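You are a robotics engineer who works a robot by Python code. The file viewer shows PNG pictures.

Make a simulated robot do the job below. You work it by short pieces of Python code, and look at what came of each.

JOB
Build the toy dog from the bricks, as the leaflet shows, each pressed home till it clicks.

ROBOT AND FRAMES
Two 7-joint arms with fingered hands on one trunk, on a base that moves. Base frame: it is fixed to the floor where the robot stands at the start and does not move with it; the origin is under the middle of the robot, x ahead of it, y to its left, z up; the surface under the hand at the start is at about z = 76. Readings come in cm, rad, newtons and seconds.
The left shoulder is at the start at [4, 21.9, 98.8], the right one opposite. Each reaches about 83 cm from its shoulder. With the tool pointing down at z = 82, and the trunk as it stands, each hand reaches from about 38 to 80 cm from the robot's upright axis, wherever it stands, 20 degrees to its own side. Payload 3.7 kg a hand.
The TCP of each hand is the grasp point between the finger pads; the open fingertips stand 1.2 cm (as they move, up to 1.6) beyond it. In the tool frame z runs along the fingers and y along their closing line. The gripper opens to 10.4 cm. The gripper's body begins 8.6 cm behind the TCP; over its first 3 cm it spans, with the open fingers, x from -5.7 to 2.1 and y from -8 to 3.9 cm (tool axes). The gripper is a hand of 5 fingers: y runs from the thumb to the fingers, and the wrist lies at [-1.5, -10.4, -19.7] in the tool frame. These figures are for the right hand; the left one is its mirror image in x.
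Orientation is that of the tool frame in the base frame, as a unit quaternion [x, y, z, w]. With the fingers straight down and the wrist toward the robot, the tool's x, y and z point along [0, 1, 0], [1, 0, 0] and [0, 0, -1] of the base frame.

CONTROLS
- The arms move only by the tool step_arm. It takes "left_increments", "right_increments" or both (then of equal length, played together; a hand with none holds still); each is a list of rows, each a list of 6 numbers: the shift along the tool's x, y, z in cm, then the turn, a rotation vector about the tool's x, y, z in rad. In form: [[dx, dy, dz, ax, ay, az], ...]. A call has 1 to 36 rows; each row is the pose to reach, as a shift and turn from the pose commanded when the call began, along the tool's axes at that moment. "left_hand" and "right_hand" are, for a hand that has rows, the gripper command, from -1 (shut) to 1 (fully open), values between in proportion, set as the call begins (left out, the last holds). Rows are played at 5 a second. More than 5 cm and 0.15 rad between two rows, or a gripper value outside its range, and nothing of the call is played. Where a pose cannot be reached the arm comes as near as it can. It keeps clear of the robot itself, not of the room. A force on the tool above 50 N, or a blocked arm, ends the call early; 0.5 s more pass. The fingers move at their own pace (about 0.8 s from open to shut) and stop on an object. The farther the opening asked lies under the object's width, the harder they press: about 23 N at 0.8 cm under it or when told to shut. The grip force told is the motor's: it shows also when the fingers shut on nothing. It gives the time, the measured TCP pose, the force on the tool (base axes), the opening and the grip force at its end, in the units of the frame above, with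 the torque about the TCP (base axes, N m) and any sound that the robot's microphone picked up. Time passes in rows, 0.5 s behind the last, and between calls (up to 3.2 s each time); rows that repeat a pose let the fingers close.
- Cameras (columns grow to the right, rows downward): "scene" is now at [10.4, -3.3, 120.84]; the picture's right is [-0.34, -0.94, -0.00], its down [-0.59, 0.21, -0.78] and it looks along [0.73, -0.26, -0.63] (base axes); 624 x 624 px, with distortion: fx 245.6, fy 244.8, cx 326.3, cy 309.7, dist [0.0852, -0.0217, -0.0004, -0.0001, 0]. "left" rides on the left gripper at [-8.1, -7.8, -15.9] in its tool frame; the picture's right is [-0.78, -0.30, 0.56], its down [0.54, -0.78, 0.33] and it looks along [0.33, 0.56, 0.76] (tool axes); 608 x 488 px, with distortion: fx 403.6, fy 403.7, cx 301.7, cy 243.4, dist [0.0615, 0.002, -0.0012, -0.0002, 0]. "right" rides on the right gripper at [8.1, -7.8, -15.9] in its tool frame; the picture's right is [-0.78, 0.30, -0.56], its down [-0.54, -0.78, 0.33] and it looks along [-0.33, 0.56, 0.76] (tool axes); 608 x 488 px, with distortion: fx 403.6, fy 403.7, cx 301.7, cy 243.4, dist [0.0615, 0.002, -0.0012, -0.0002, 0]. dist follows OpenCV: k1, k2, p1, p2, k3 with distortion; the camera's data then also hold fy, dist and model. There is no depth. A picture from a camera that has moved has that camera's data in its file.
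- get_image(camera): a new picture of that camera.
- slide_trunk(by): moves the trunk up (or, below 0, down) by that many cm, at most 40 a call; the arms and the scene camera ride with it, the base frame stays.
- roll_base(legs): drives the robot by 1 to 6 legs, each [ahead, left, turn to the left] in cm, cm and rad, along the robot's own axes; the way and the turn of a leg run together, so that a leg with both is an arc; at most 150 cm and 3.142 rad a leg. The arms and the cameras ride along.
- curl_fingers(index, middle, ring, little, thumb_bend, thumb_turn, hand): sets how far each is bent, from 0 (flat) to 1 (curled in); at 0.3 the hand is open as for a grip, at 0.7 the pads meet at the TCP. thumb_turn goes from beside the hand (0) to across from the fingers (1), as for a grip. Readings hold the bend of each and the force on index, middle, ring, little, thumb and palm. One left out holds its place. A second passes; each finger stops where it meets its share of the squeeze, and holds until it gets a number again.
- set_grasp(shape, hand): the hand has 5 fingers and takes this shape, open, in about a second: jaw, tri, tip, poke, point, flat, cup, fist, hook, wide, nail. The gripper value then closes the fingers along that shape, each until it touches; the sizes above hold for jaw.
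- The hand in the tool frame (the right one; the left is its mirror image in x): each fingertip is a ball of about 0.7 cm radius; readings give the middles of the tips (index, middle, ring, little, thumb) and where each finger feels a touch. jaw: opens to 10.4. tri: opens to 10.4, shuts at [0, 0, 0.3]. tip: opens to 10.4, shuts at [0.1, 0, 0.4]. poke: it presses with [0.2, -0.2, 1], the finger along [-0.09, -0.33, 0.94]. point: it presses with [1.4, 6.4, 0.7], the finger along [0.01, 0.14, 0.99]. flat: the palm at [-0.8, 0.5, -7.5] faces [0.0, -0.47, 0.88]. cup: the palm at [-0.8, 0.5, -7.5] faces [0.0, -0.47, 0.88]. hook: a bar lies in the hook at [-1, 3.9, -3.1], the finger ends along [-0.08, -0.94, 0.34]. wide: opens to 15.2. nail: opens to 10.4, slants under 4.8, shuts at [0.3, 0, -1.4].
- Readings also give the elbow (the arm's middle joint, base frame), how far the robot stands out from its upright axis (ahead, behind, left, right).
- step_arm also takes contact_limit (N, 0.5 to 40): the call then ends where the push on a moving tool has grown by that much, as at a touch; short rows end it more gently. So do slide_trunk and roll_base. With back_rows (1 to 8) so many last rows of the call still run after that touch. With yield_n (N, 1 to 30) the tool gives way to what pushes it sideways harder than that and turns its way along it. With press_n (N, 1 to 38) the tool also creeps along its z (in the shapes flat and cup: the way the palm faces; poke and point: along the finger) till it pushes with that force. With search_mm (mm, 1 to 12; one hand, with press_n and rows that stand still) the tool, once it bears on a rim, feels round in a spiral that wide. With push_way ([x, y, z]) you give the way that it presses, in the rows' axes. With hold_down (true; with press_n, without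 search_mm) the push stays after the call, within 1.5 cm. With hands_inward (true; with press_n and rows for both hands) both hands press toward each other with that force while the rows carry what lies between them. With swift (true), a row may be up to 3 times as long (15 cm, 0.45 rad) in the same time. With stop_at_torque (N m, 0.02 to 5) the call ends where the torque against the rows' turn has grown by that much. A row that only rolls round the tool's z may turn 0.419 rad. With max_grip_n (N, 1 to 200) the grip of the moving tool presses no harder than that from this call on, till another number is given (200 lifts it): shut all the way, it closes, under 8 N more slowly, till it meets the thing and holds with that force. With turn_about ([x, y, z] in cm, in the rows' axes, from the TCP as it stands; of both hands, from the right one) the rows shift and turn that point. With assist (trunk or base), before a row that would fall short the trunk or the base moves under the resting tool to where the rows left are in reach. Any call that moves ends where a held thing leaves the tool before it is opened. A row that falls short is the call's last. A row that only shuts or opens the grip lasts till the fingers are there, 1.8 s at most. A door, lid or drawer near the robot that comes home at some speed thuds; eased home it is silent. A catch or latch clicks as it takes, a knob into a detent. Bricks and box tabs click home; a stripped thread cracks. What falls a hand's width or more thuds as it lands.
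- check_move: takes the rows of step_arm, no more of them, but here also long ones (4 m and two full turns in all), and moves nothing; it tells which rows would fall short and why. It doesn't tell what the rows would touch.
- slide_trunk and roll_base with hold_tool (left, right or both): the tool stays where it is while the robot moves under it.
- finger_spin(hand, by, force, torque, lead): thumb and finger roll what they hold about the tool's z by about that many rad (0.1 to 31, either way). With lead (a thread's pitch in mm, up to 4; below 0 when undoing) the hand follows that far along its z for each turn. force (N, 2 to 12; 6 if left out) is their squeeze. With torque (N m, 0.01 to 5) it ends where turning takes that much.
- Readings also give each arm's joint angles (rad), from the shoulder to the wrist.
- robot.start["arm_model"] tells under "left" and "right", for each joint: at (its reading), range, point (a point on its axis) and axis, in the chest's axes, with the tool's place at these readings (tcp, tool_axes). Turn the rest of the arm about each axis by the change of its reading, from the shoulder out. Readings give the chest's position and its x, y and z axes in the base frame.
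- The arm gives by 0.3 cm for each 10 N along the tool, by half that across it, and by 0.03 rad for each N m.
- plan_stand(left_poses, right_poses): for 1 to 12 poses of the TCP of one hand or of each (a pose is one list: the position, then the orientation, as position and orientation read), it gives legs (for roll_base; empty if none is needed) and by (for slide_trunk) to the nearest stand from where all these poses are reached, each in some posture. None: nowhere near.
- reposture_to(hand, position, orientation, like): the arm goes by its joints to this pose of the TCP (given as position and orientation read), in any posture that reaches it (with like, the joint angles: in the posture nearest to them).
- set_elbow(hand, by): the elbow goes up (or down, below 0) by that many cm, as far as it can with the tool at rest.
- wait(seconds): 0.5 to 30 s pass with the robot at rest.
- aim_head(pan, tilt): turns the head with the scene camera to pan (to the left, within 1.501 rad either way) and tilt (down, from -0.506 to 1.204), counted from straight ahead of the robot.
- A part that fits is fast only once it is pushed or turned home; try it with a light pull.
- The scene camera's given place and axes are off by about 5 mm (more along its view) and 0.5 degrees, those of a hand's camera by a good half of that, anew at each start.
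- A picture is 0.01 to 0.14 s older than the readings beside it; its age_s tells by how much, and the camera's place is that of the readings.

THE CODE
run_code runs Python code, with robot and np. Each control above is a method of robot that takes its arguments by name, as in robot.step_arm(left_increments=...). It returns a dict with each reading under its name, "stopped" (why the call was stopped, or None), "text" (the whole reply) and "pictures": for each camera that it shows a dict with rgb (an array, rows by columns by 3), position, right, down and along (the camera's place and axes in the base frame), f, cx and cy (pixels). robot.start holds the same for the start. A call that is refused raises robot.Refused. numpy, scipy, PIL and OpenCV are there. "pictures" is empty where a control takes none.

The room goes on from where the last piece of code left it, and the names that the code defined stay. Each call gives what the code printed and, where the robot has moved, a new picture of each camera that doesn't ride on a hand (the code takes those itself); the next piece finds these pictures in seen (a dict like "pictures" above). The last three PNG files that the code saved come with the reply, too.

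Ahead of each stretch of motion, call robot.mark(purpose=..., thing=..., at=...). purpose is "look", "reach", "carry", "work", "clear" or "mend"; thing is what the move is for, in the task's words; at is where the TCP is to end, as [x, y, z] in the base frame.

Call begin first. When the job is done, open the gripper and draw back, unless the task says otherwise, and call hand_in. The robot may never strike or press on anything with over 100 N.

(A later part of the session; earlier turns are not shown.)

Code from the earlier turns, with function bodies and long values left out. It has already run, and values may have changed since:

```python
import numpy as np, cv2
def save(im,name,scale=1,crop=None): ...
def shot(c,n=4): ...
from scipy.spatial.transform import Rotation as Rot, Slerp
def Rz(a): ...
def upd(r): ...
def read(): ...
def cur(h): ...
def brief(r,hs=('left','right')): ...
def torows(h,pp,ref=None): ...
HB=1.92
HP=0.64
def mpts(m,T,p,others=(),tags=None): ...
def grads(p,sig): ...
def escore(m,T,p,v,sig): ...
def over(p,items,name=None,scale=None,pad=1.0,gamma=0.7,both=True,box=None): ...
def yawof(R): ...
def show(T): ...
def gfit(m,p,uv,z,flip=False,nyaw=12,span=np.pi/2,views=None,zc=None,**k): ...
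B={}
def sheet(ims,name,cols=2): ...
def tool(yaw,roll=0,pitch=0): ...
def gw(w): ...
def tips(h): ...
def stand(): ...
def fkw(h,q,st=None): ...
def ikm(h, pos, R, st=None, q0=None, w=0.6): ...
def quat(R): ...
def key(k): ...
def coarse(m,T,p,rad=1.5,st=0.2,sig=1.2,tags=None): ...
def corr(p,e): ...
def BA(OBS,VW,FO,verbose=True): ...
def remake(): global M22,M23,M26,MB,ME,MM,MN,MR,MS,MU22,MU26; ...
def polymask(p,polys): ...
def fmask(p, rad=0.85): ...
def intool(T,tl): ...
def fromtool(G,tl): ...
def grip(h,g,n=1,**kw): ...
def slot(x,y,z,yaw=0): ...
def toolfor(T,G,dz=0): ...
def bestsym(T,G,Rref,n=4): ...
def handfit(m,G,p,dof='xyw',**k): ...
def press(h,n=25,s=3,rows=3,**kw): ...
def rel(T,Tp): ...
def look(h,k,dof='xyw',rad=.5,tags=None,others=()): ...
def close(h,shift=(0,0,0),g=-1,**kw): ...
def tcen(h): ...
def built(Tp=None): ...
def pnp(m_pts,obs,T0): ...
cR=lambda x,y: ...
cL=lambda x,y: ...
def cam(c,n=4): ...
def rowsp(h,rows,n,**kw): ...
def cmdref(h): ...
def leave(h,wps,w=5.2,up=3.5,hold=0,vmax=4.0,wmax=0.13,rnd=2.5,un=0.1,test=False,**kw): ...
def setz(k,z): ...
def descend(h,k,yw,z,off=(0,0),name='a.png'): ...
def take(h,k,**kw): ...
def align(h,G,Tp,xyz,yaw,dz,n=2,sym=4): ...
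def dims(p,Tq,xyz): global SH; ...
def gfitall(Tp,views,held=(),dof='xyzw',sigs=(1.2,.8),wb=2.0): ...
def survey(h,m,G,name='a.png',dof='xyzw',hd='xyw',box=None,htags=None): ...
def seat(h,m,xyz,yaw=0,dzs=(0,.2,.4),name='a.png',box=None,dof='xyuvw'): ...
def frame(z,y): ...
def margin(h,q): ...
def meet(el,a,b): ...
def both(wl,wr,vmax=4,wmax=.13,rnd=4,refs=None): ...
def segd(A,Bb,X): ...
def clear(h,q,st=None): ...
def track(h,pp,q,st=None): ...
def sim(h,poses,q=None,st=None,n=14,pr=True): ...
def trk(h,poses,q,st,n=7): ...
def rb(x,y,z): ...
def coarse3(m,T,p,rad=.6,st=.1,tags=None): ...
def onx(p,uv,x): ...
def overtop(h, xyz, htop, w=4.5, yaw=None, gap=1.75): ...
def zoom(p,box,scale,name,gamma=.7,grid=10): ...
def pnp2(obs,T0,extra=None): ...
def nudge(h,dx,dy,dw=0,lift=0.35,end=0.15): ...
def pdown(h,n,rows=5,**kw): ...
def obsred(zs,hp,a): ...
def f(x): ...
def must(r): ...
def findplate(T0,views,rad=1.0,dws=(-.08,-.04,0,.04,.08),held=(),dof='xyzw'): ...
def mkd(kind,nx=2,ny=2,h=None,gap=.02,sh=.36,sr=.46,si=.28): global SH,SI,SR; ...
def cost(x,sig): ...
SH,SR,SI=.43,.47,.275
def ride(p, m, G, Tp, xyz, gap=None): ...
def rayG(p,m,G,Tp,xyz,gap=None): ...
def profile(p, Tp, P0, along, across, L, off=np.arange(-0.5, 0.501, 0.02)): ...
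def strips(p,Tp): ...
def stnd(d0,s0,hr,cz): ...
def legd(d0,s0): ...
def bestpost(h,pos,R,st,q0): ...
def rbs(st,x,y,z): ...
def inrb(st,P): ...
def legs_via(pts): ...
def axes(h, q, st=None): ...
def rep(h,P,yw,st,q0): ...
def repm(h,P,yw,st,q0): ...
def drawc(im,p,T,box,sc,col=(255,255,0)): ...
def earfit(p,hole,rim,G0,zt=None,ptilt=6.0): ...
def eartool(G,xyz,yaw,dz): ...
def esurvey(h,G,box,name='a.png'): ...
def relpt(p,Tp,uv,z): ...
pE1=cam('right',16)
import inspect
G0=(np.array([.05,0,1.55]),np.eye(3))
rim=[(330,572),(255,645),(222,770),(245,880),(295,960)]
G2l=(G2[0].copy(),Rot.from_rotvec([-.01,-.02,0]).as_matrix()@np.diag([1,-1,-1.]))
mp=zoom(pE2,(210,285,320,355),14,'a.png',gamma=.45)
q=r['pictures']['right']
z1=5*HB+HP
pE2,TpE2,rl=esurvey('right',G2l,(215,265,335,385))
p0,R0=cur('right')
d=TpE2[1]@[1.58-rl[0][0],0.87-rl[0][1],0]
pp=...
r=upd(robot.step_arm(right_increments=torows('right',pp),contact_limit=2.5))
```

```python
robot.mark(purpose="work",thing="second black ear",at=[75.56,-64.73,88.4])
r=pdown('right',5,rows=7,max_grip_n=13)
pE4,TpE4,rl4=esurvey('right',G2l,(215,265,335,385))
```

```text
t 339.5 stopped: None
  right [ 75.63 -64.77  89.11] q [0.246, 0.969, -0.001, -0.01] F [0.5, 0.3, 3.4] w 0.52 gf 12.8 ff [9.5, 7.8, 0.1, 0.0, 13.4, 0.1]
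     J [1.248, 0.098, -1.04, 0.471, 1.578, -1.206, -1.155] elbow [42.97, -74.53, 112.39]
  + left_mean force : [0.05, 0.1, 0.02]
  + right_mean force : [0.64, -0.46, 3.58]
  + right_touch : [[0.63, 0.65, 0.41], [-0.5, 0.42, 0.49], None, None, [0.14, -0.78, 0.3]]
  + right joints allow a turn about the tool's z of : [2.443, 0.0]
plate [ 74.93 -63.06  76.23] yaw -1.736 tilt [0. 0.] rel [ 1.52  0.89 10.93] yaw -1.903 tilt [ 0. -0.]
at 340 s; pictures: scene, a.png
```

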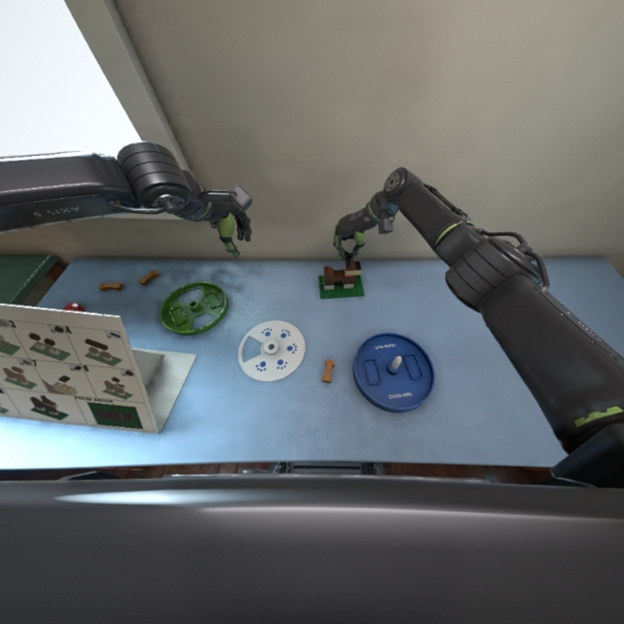

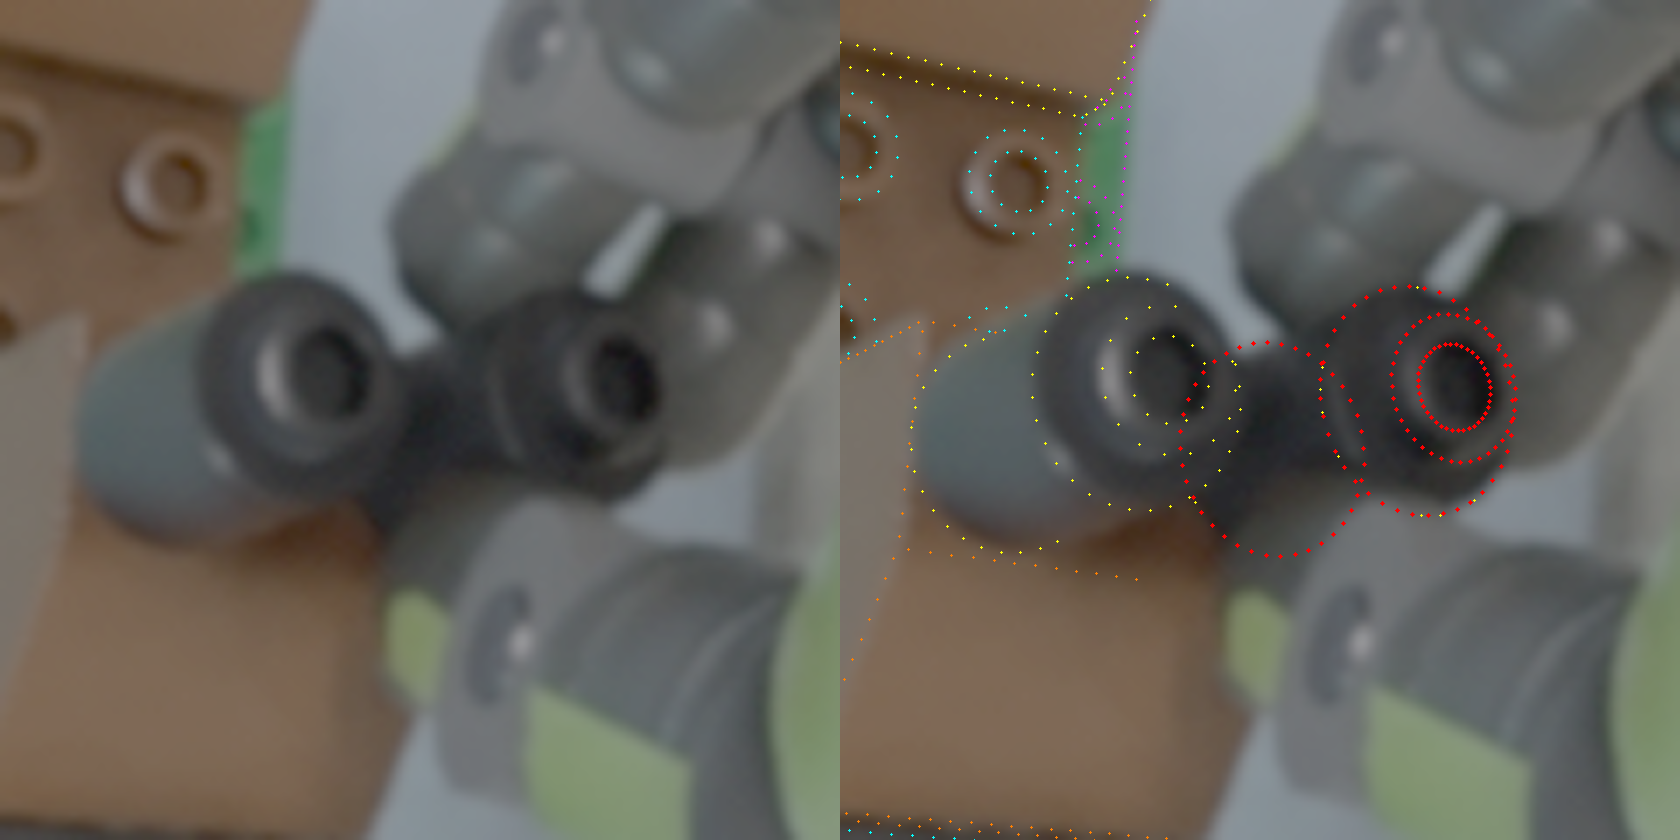

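```python
mp=zoom(pE4,(220,290,320,350),15,'a.png',gamma=.4)
```

```text
at 340 s; pictures: a.png
```

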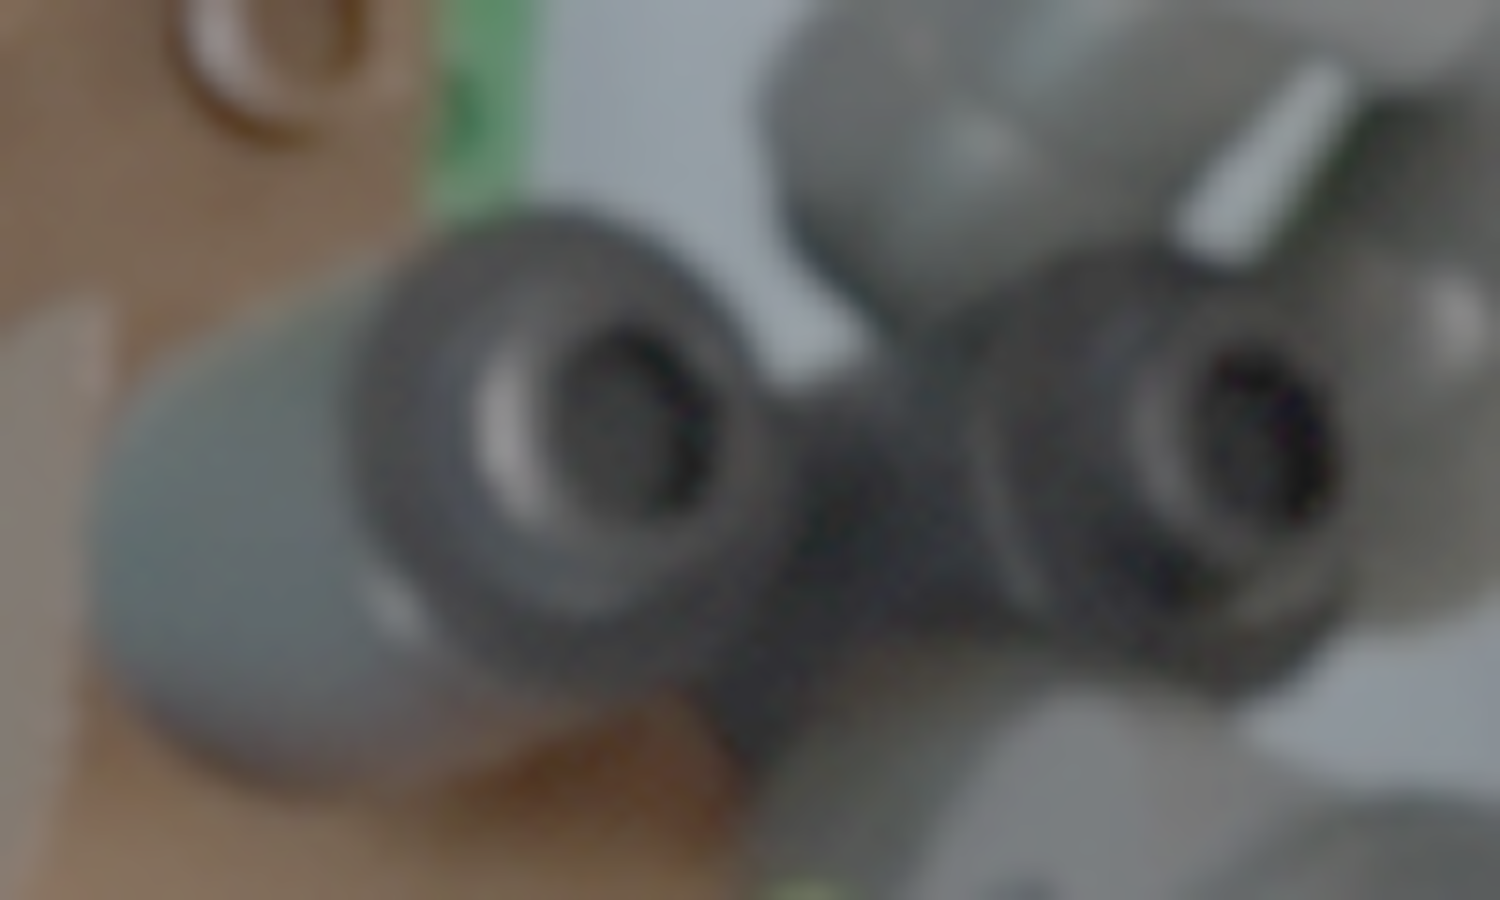

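```python
a=relpt(pE4,TpE4,np.array(mp(632,428)),z1+HB+SH);print('first',a)
for zz in (10.5,10.67,10.93):
    b=relpt(pE4,TpE4,np.array(mp(1262,442)),zz+HB+SH);print(zz,b,b-a)
print(rl4, Rot.from_matrix(rl4[1]@Rz(1.903)).as_rotvec())
print(TpE4[1].T@(pE4['position']-TpE4[0]))
```

```text
first [ 1.57 -0.8  12.99]
10.5 [ 1.35  1.22 13.25] [-0.22  2.03  0.26]
10.67 [ 1.4   1.12 13.42] [-0.17  1.92  0.43]
10.93 [ 1.47  0.95 13.68] [-0.1   1.75  0.69]
(array([ 1.52,  0.89, 10.93]), array([[-0.33,  0.95,  0.  ],
       [-0.95, -0.33, -0.  ],
       [-0.  , -0.  ,  1.  ]])) [0. 0. 0.]
[ 5.78 -8.72 28.79]
at 340 s; pictures: none, as the robot has not moved
```

```python
must(nudge('right',.17,-.29,lift=.42,end=.32))
pE5,TpE5,rl5=esurvey('right',G2l,(215,265,335,385),name='b.png')
mp=zoom(pE5,(220,290,320,350),15,'a.png',gamma=.4)
```

```text
t 340.3 stopped: None
  right [ 75.21 -65.06  89.05] q [0.246, 0.969, -0.003, -0.011] F [0.3, 0.4, 0.0] w 0.52 gf 13.2 ff [9.3, 7.7, 0.0, 0.0, 12.3, 0.1]
     J [1.236, 0.127, -1.042, 0.531, 1.571, -1.21, -1.126] elbow [42.52, -75.42, 112.12]
  + right_touch : [[0.58, 0.58, 0.38], [-0.52, 0.56, 0.63], None, None, [0.04, -0.75, 0.24]]
  + right joints allow a turn about the tool's z of : [2.443, 0.0]
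plate [ 74.73 -63.22  76.25] yaw -1.740 tilt [0. 0.] rel [ 1.69  0.7  10.85] yaw -1.898 tilt [-0.  0.]
at 340 s; pictures: scene, b.png, a.png
```

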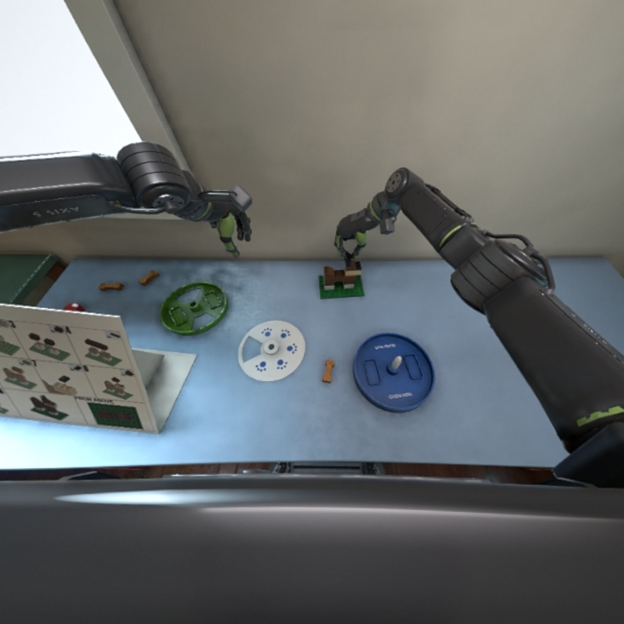

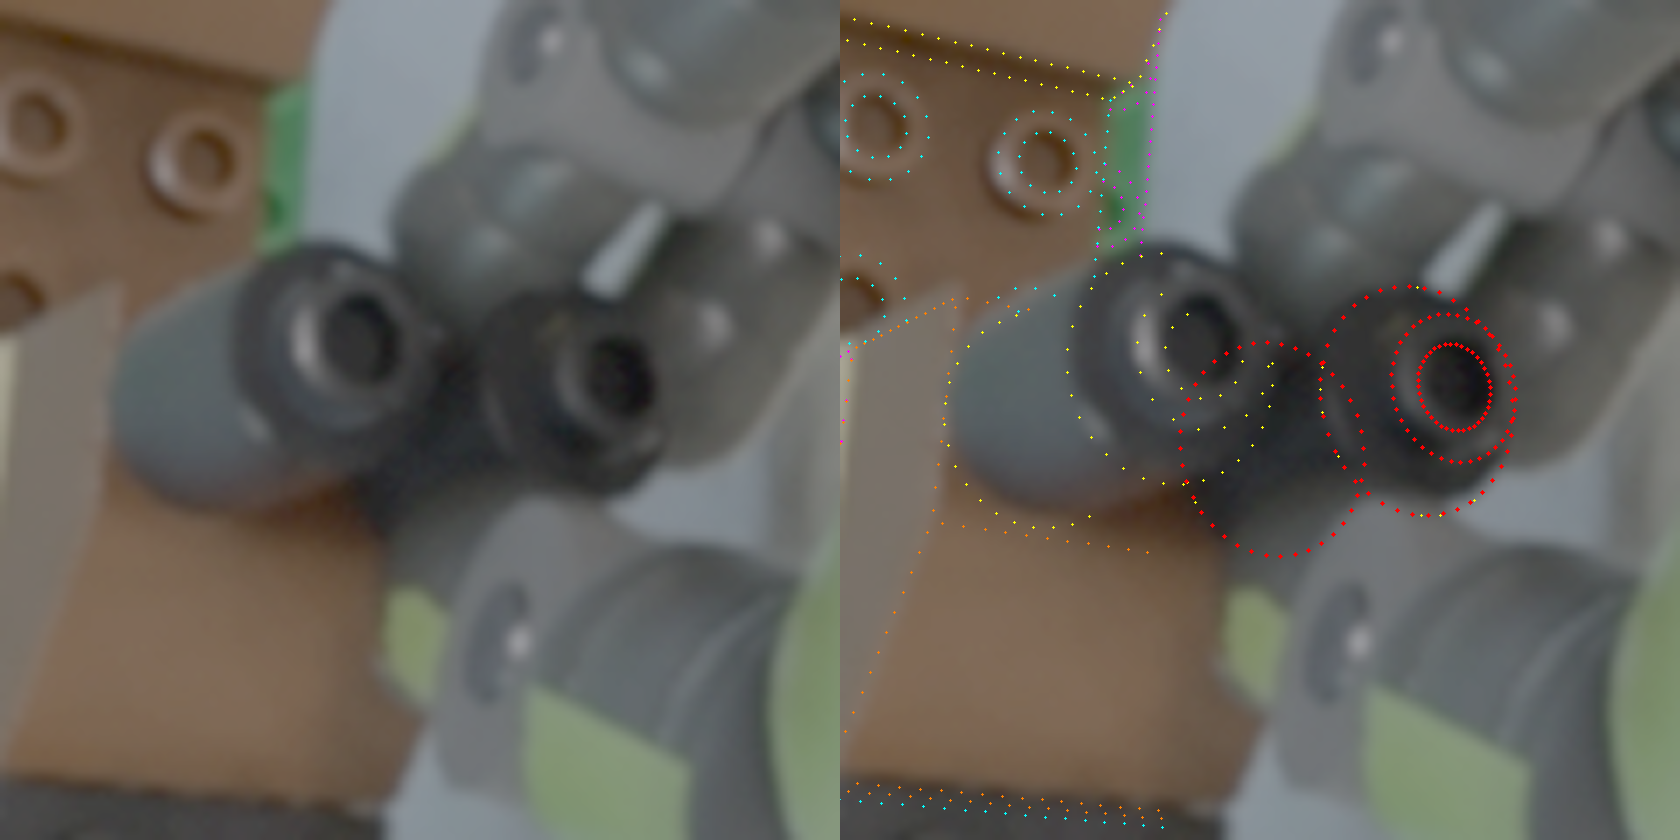

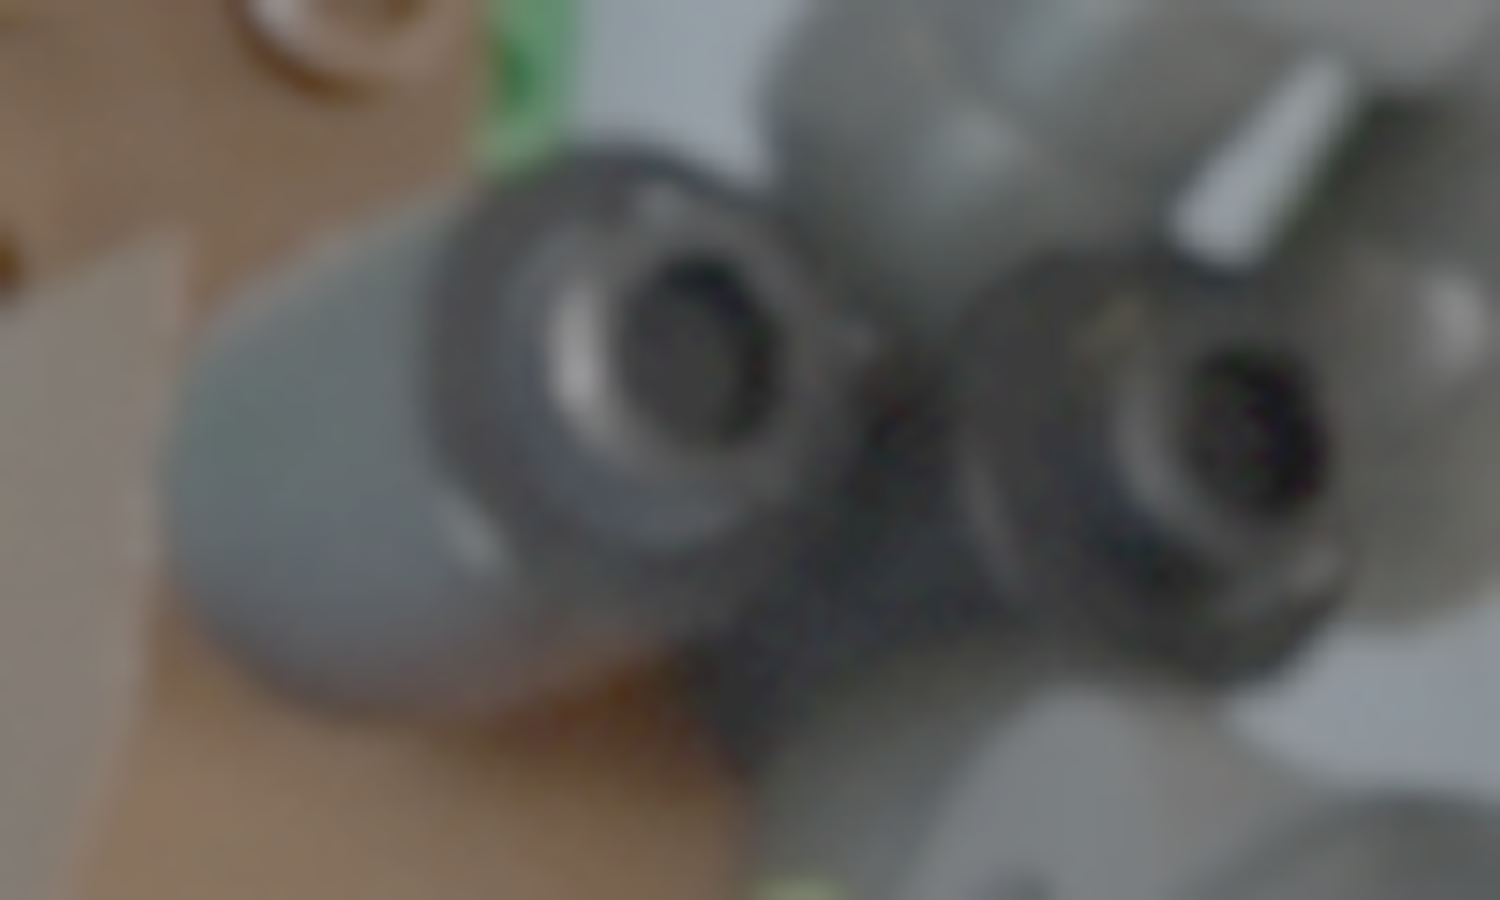

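```python
a=relpt(pE5,TpE5,np.array(mp(700,352)),z1+HB+SH);print('first',a)
for zz in (10.5,10.6,10.67):
    b=relpt(pE5,TpE5,np.array(mp(1255,432)),zz+HB+SH);print(zz,b-a)
r=pdown('right',10,rows=8)
pE6,TpE6,rl6=esurvey('right',G2l,(215,265,335,385),name='b.png')
mp=zoom(pE6,(220,290,320,350),15,'a.png',gamma=.4)
```

```text
first [ 1.51 -0.82 12.99]
10.5 [0.   1.78 0.26]
10.6 [0.03 1.72 0.36]
10.67 [0.05 1.67 0.43]
t 342.1 stopped: None
  right [ 75.33 -64.93  89.05] q [0.246, 0.969, -0.001, -0.009] F [-0.4, -1.1, 10.4] w 0.6 gf 12.2 ff [9.3, 8.3, 0.0, 0.0, 14.7, 0.0]
     J [1.236, 0.119, -1.037, 0.513, 1.571, -1.206, -1.138] elbow [42.41, -74.97, 111.96]
  + left_mean force : [-0.09, -0.21, 0.14]
  + right_mean force : [-0.74, -1.21, 8.3]
  + right_touch : [[0.57, 0.54, 0.36], [-0.42, 0.51, 0.64], None, None, [0.13, -0.8, 0.21]]
  + right joints allow a turn about the tool's z of : [2.443, 0.0]
plate [ 74.88 -63.11  76.23] yaw -1.740 tilt [0. 0.] rel [ 1.67  0.67 10.87] yaw -1.898 tilt [ 0. -0.]
at 342 s; pictures: scene, b.png, a.png
```

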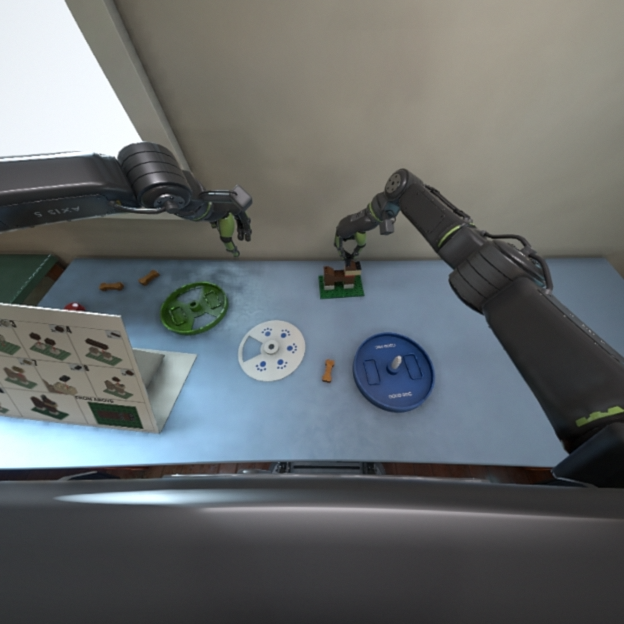

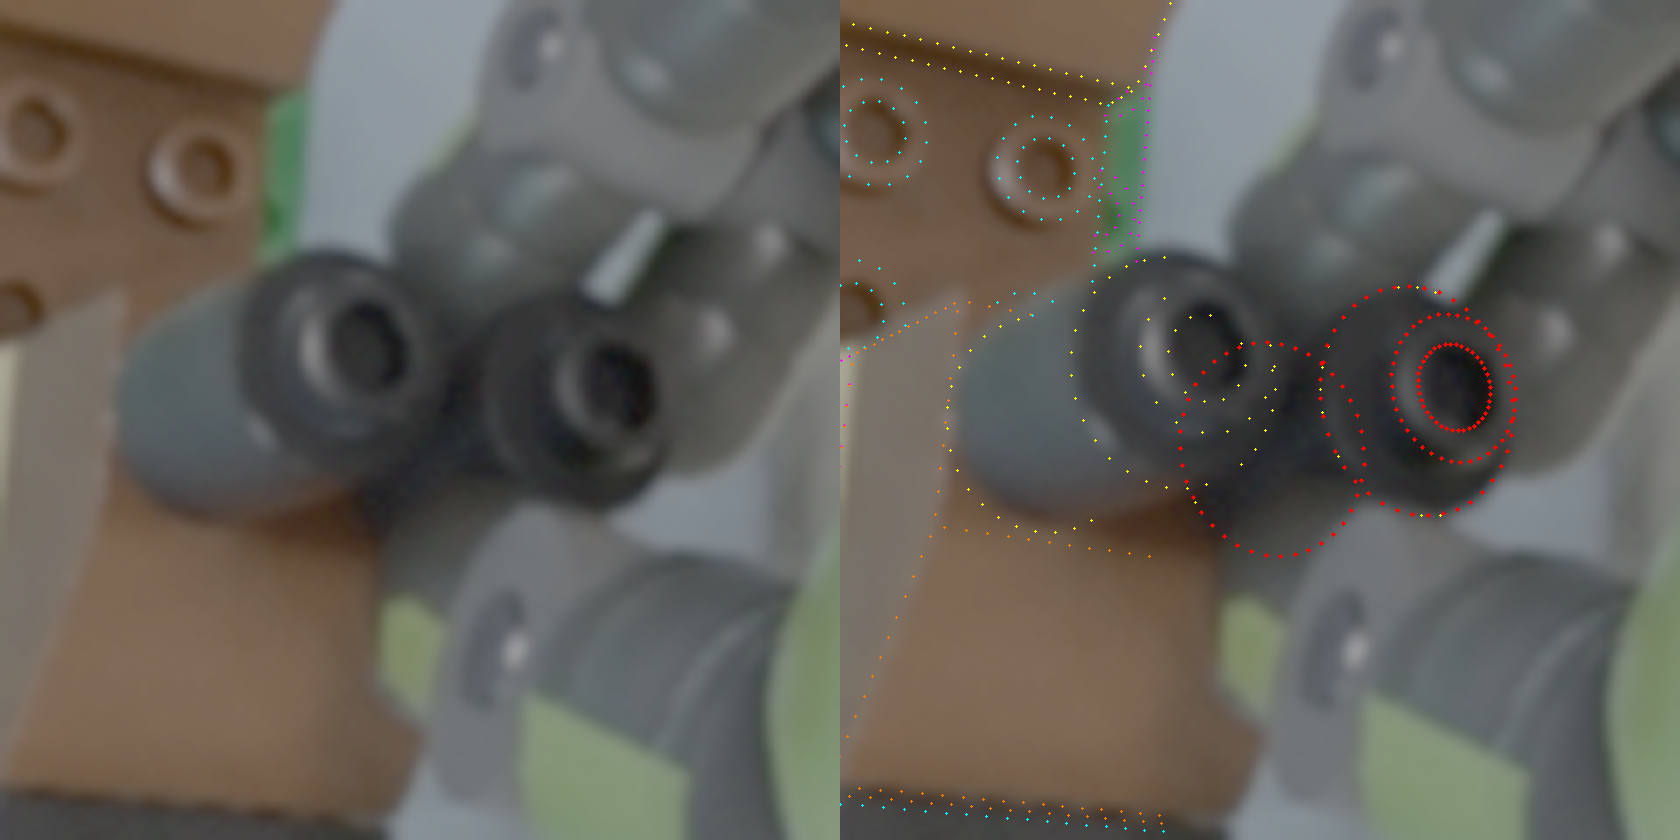

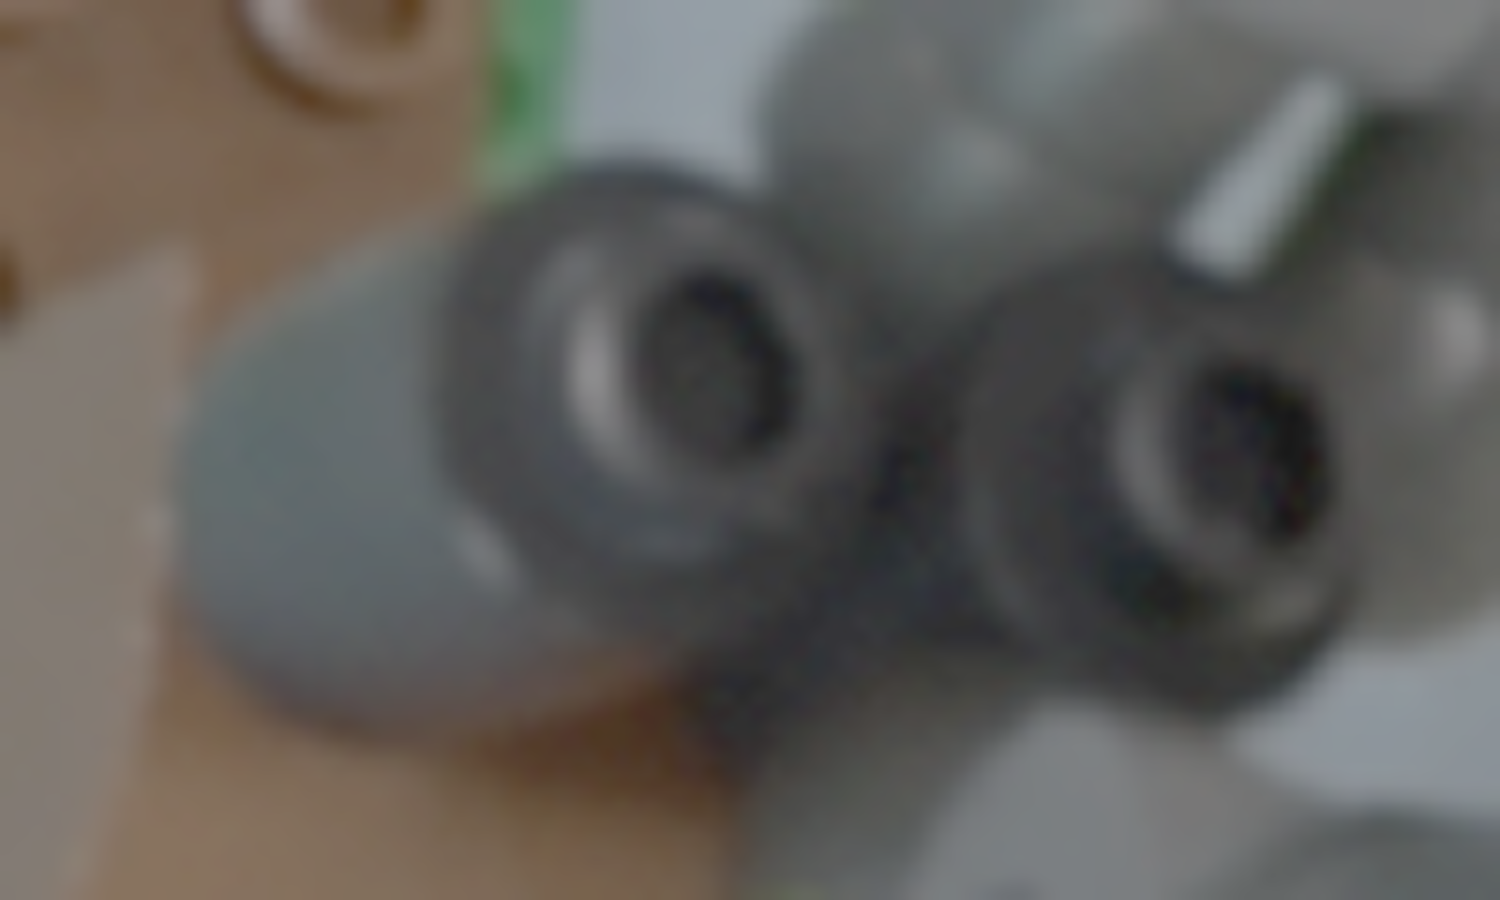

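```python
a=relpt(pE6,TpE6,np.array(mp(718,370)),z1+HB+SH);print('first',a)
for zz in (10.5,10.6,10.67):
    b=relpt(pE6,TpE6,np.array(mp(1255,455)),zz+HB+SH);print(zz,b-a)
mp1=zoom(pE1,(250,280,330,350),16,'c.png')
for zt in (1.55,1.75,1.85):
    G,res=earfit(pE1,np.array(mp1(830,650)),[np.array(mp1(*u)) for u in rim],G0,zt=zt,ptilt=1.)
    T=rel(fromtool(G,pE6['tool']),TpE6);print(zt,G[0],'bottom',T[0],'top',T[0]+T[1]@[0,0,HB+SH],res)
def enh(p,box,sc,lo=10,hi=90):
    x0,y0,x1,y1=box;im=p['rgb'][y0:y1,x0:x1].astype(float);im=np.clip((im-lo)/(hi-lo),0,1)**.6*255
    return cv2.resize(im.astype(np.uint8),None,fx=sc,fy=sc,interpolation=cv2.INTER_CUBIC)
pE6b=cam('right',30)
print(pE6b['rgb'][320:335,270:290].mean((0,1)))
save(np.vstack([np.hstack([enh(pE4,(235,290,320,360),10,0,50),enh(pE5,(235,290,320,360),10,0,50)]),np.hstack([enh(pE6b,(235,290,320,360),10,0,50),enh(pE2,(235,290,320,360),10,0,50)])]),'a.png')
```

```text
first [ 1.53 -0.78 12.99]
10.5 [0.03 1.73 0.26]
10.6 [0.06 1.66 0.36]
10.67 [0.08 1.62 0.43]
1.55 [0.07 0.03 1.55] bottom [ 1.67  0.67 10.87] top [ 1.69  0.61 13.22] [-0.   -0.    0.02  0.03  0.   -0.09  0.09 -0.02 -0.04]
1.75 [-0.01  0.11  1.75] bottom [ 1.62  0.77 10.67] top [ 1.64  0.74 13.02] [ 0.01  0.   -0.02 -0.02 -0.03 -0.06  0.08 -0.02 -0.03]
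1.85 [-0.05  0.15  1.85] bottom [ 1.59  0.82 10.57] top [ 1.61  0.8  12.92] [ 0.    0.01  0.05  0.01 -0.03 -0.06  0.09 -0.01 -0.02]
[5.86 6.15 6.54]
at 342 s; pictures: c.png, a.png
```

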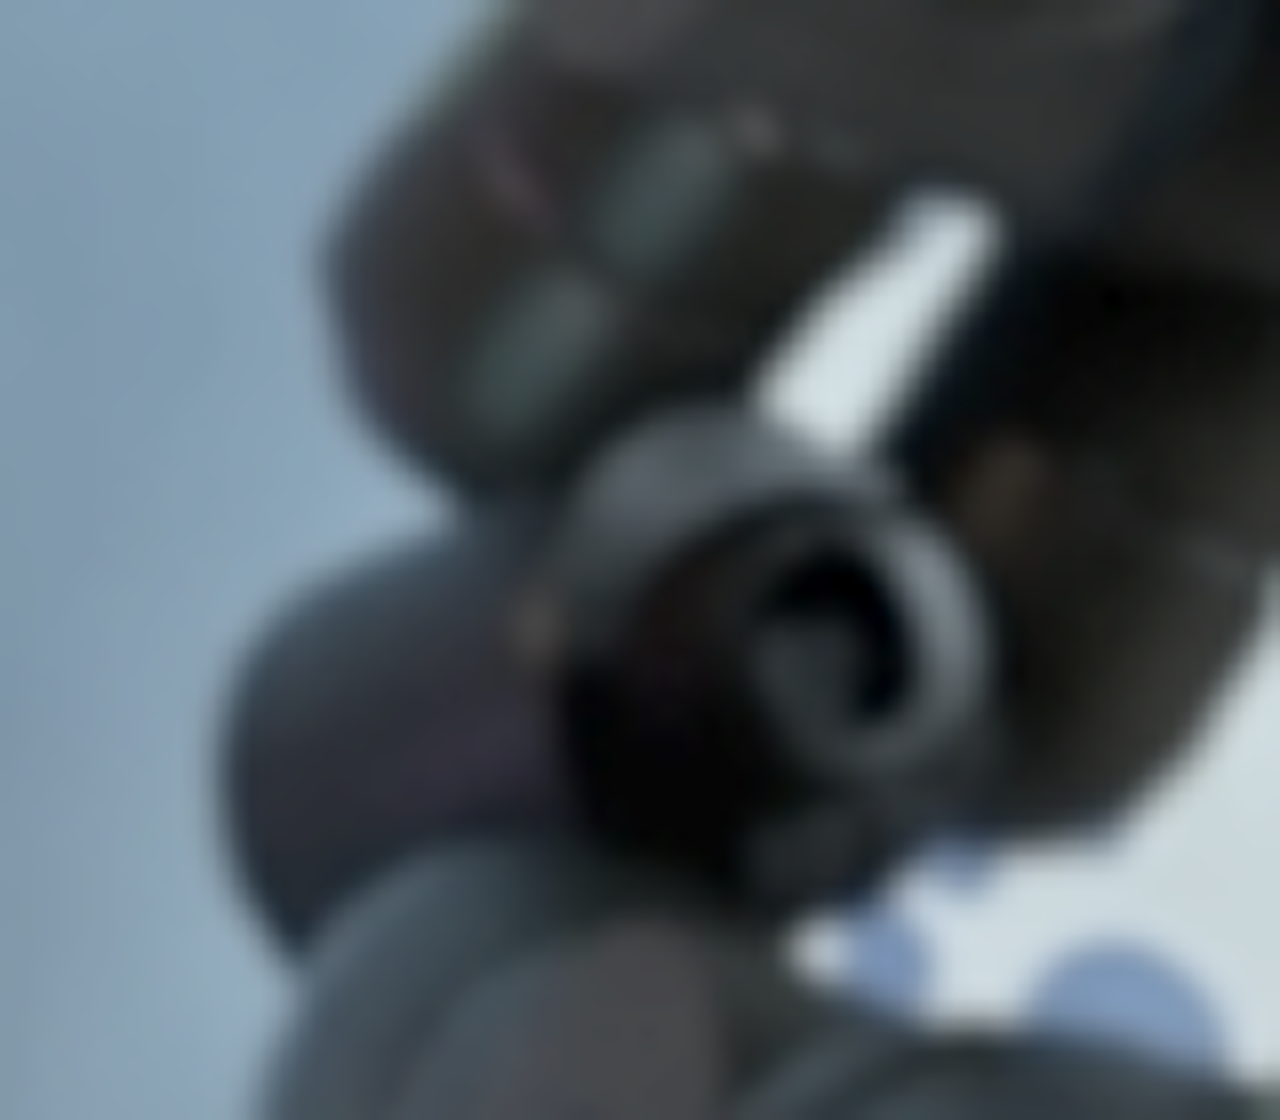

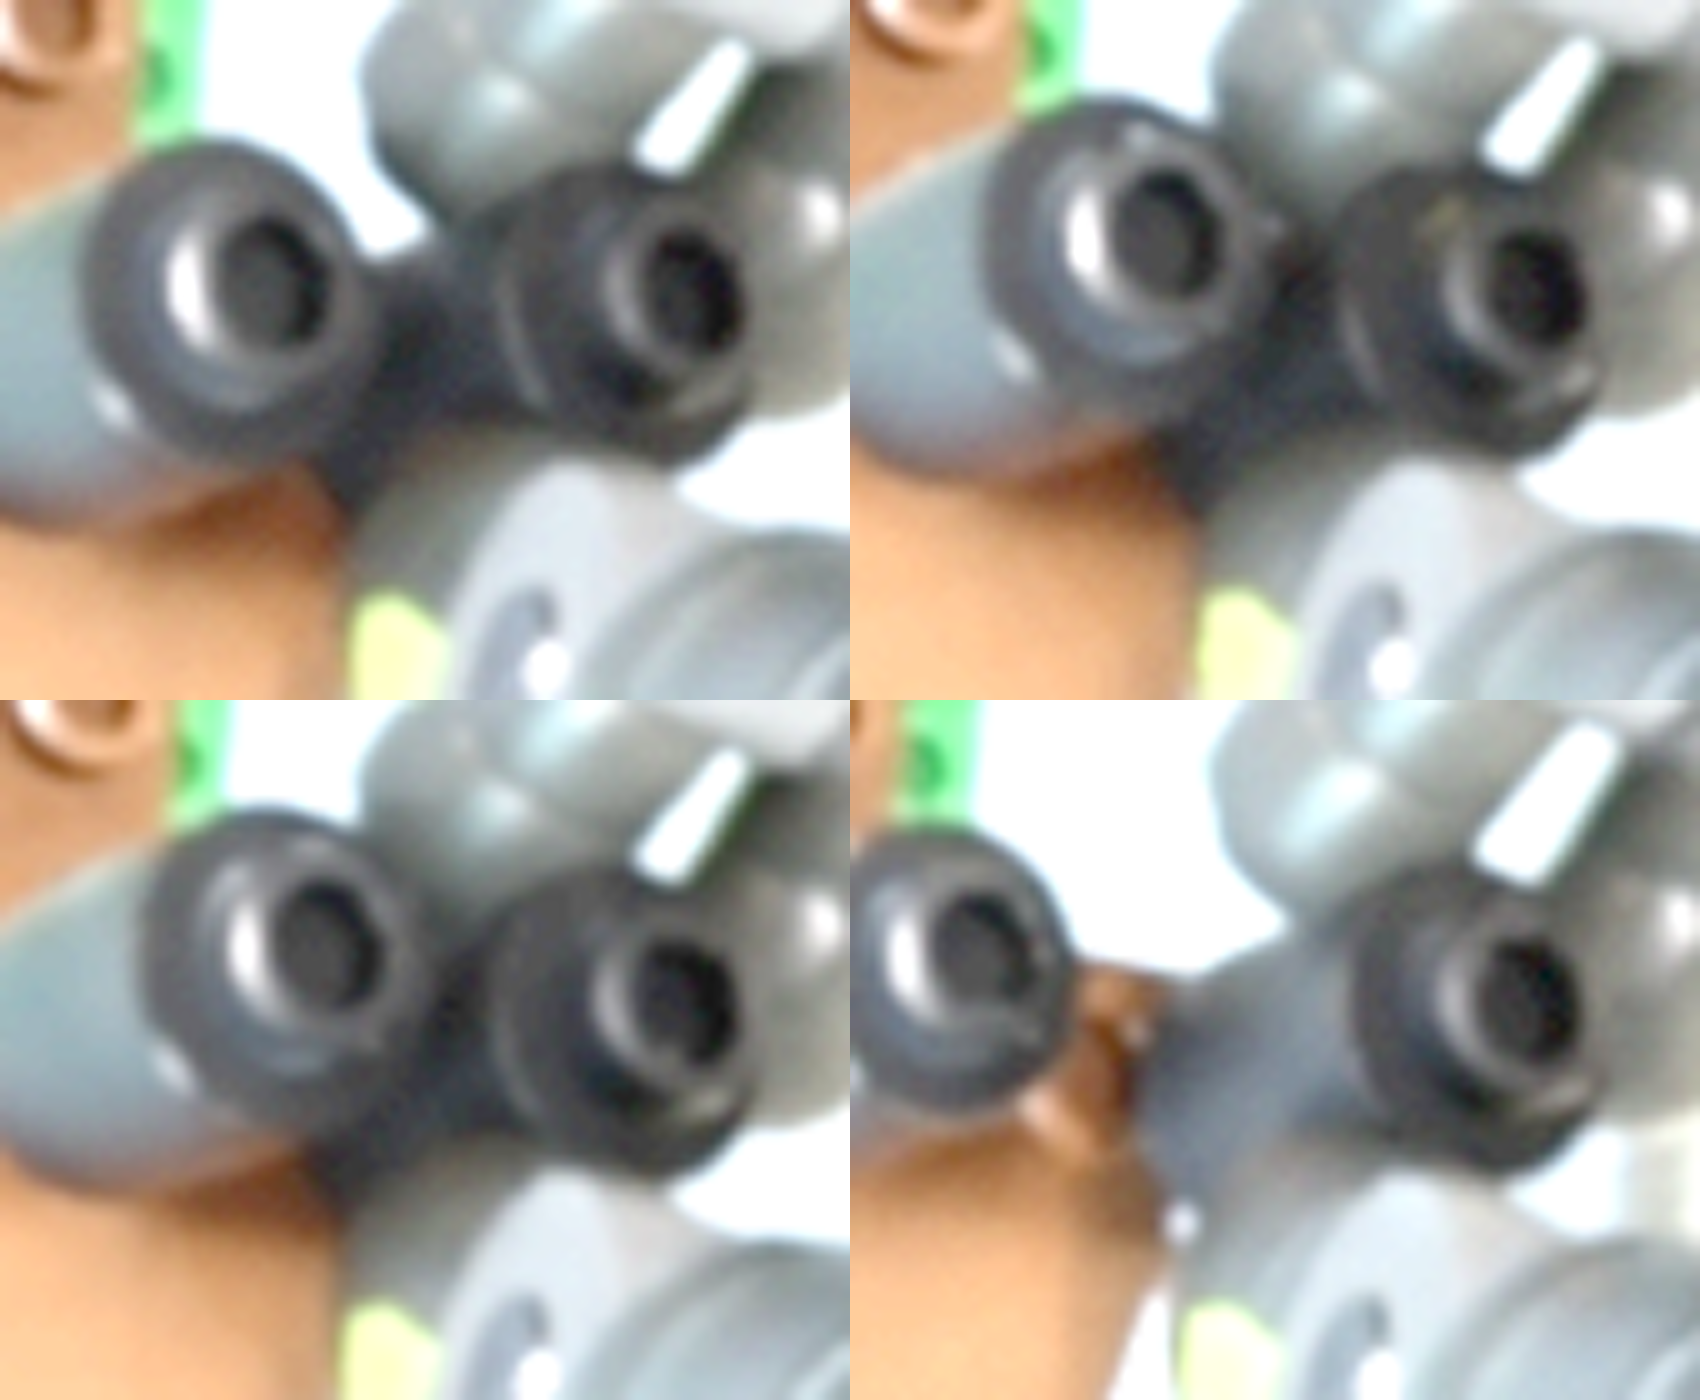

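```python
r=pdown('right',14.5,rows=6,max_grip_n=15)
pE7,TpE7,rl7=esurvey('right',G2l,(215,265,335,385),name='b.png')
save(np.hstack([enh(pE6b,(235,290,320,360),10,0,50),enh(pE7,(235,290,320,360),10,0,50)]),'a.png')
```

```text
t 343.5 stopped: None
  right [ 75.23 -64.94  88.76] q [0.246, 0.969, 0.0, -0.007] F [-0.7, -1.2, 13.4] w 0.65 gf 14.5 ff [11.7, 8.7, 0.0, 0.0, 17.1, 0.1]
     J [1.236, 0.112, -1.033, 0.497, 1.573, -1.204, -1.152] elbow [42.87, -75.18, 111.89]
  + left_mean force : [-0.2, 0.04, 0.08]
  + right_mean force : [-1.81, -1.56, 12.89]
  + right_touch : [[0.63, 0.52, 0.33], [-0.51, 0.38, 0.73], None, None, [0.04, -0.93, 0.37]]
  + right joints allow a turn about the tool's z of : [2.443, 0.0]
plate [ 74.75 -63.2   76.2 ] yaw -1.742 tilt [0. 0.] rel [ 1.58  0.7  10.61] yaw -1.897 tilt [ 0.   -0.01]
at 344 s; pictures: scene, b.png, a.png
```

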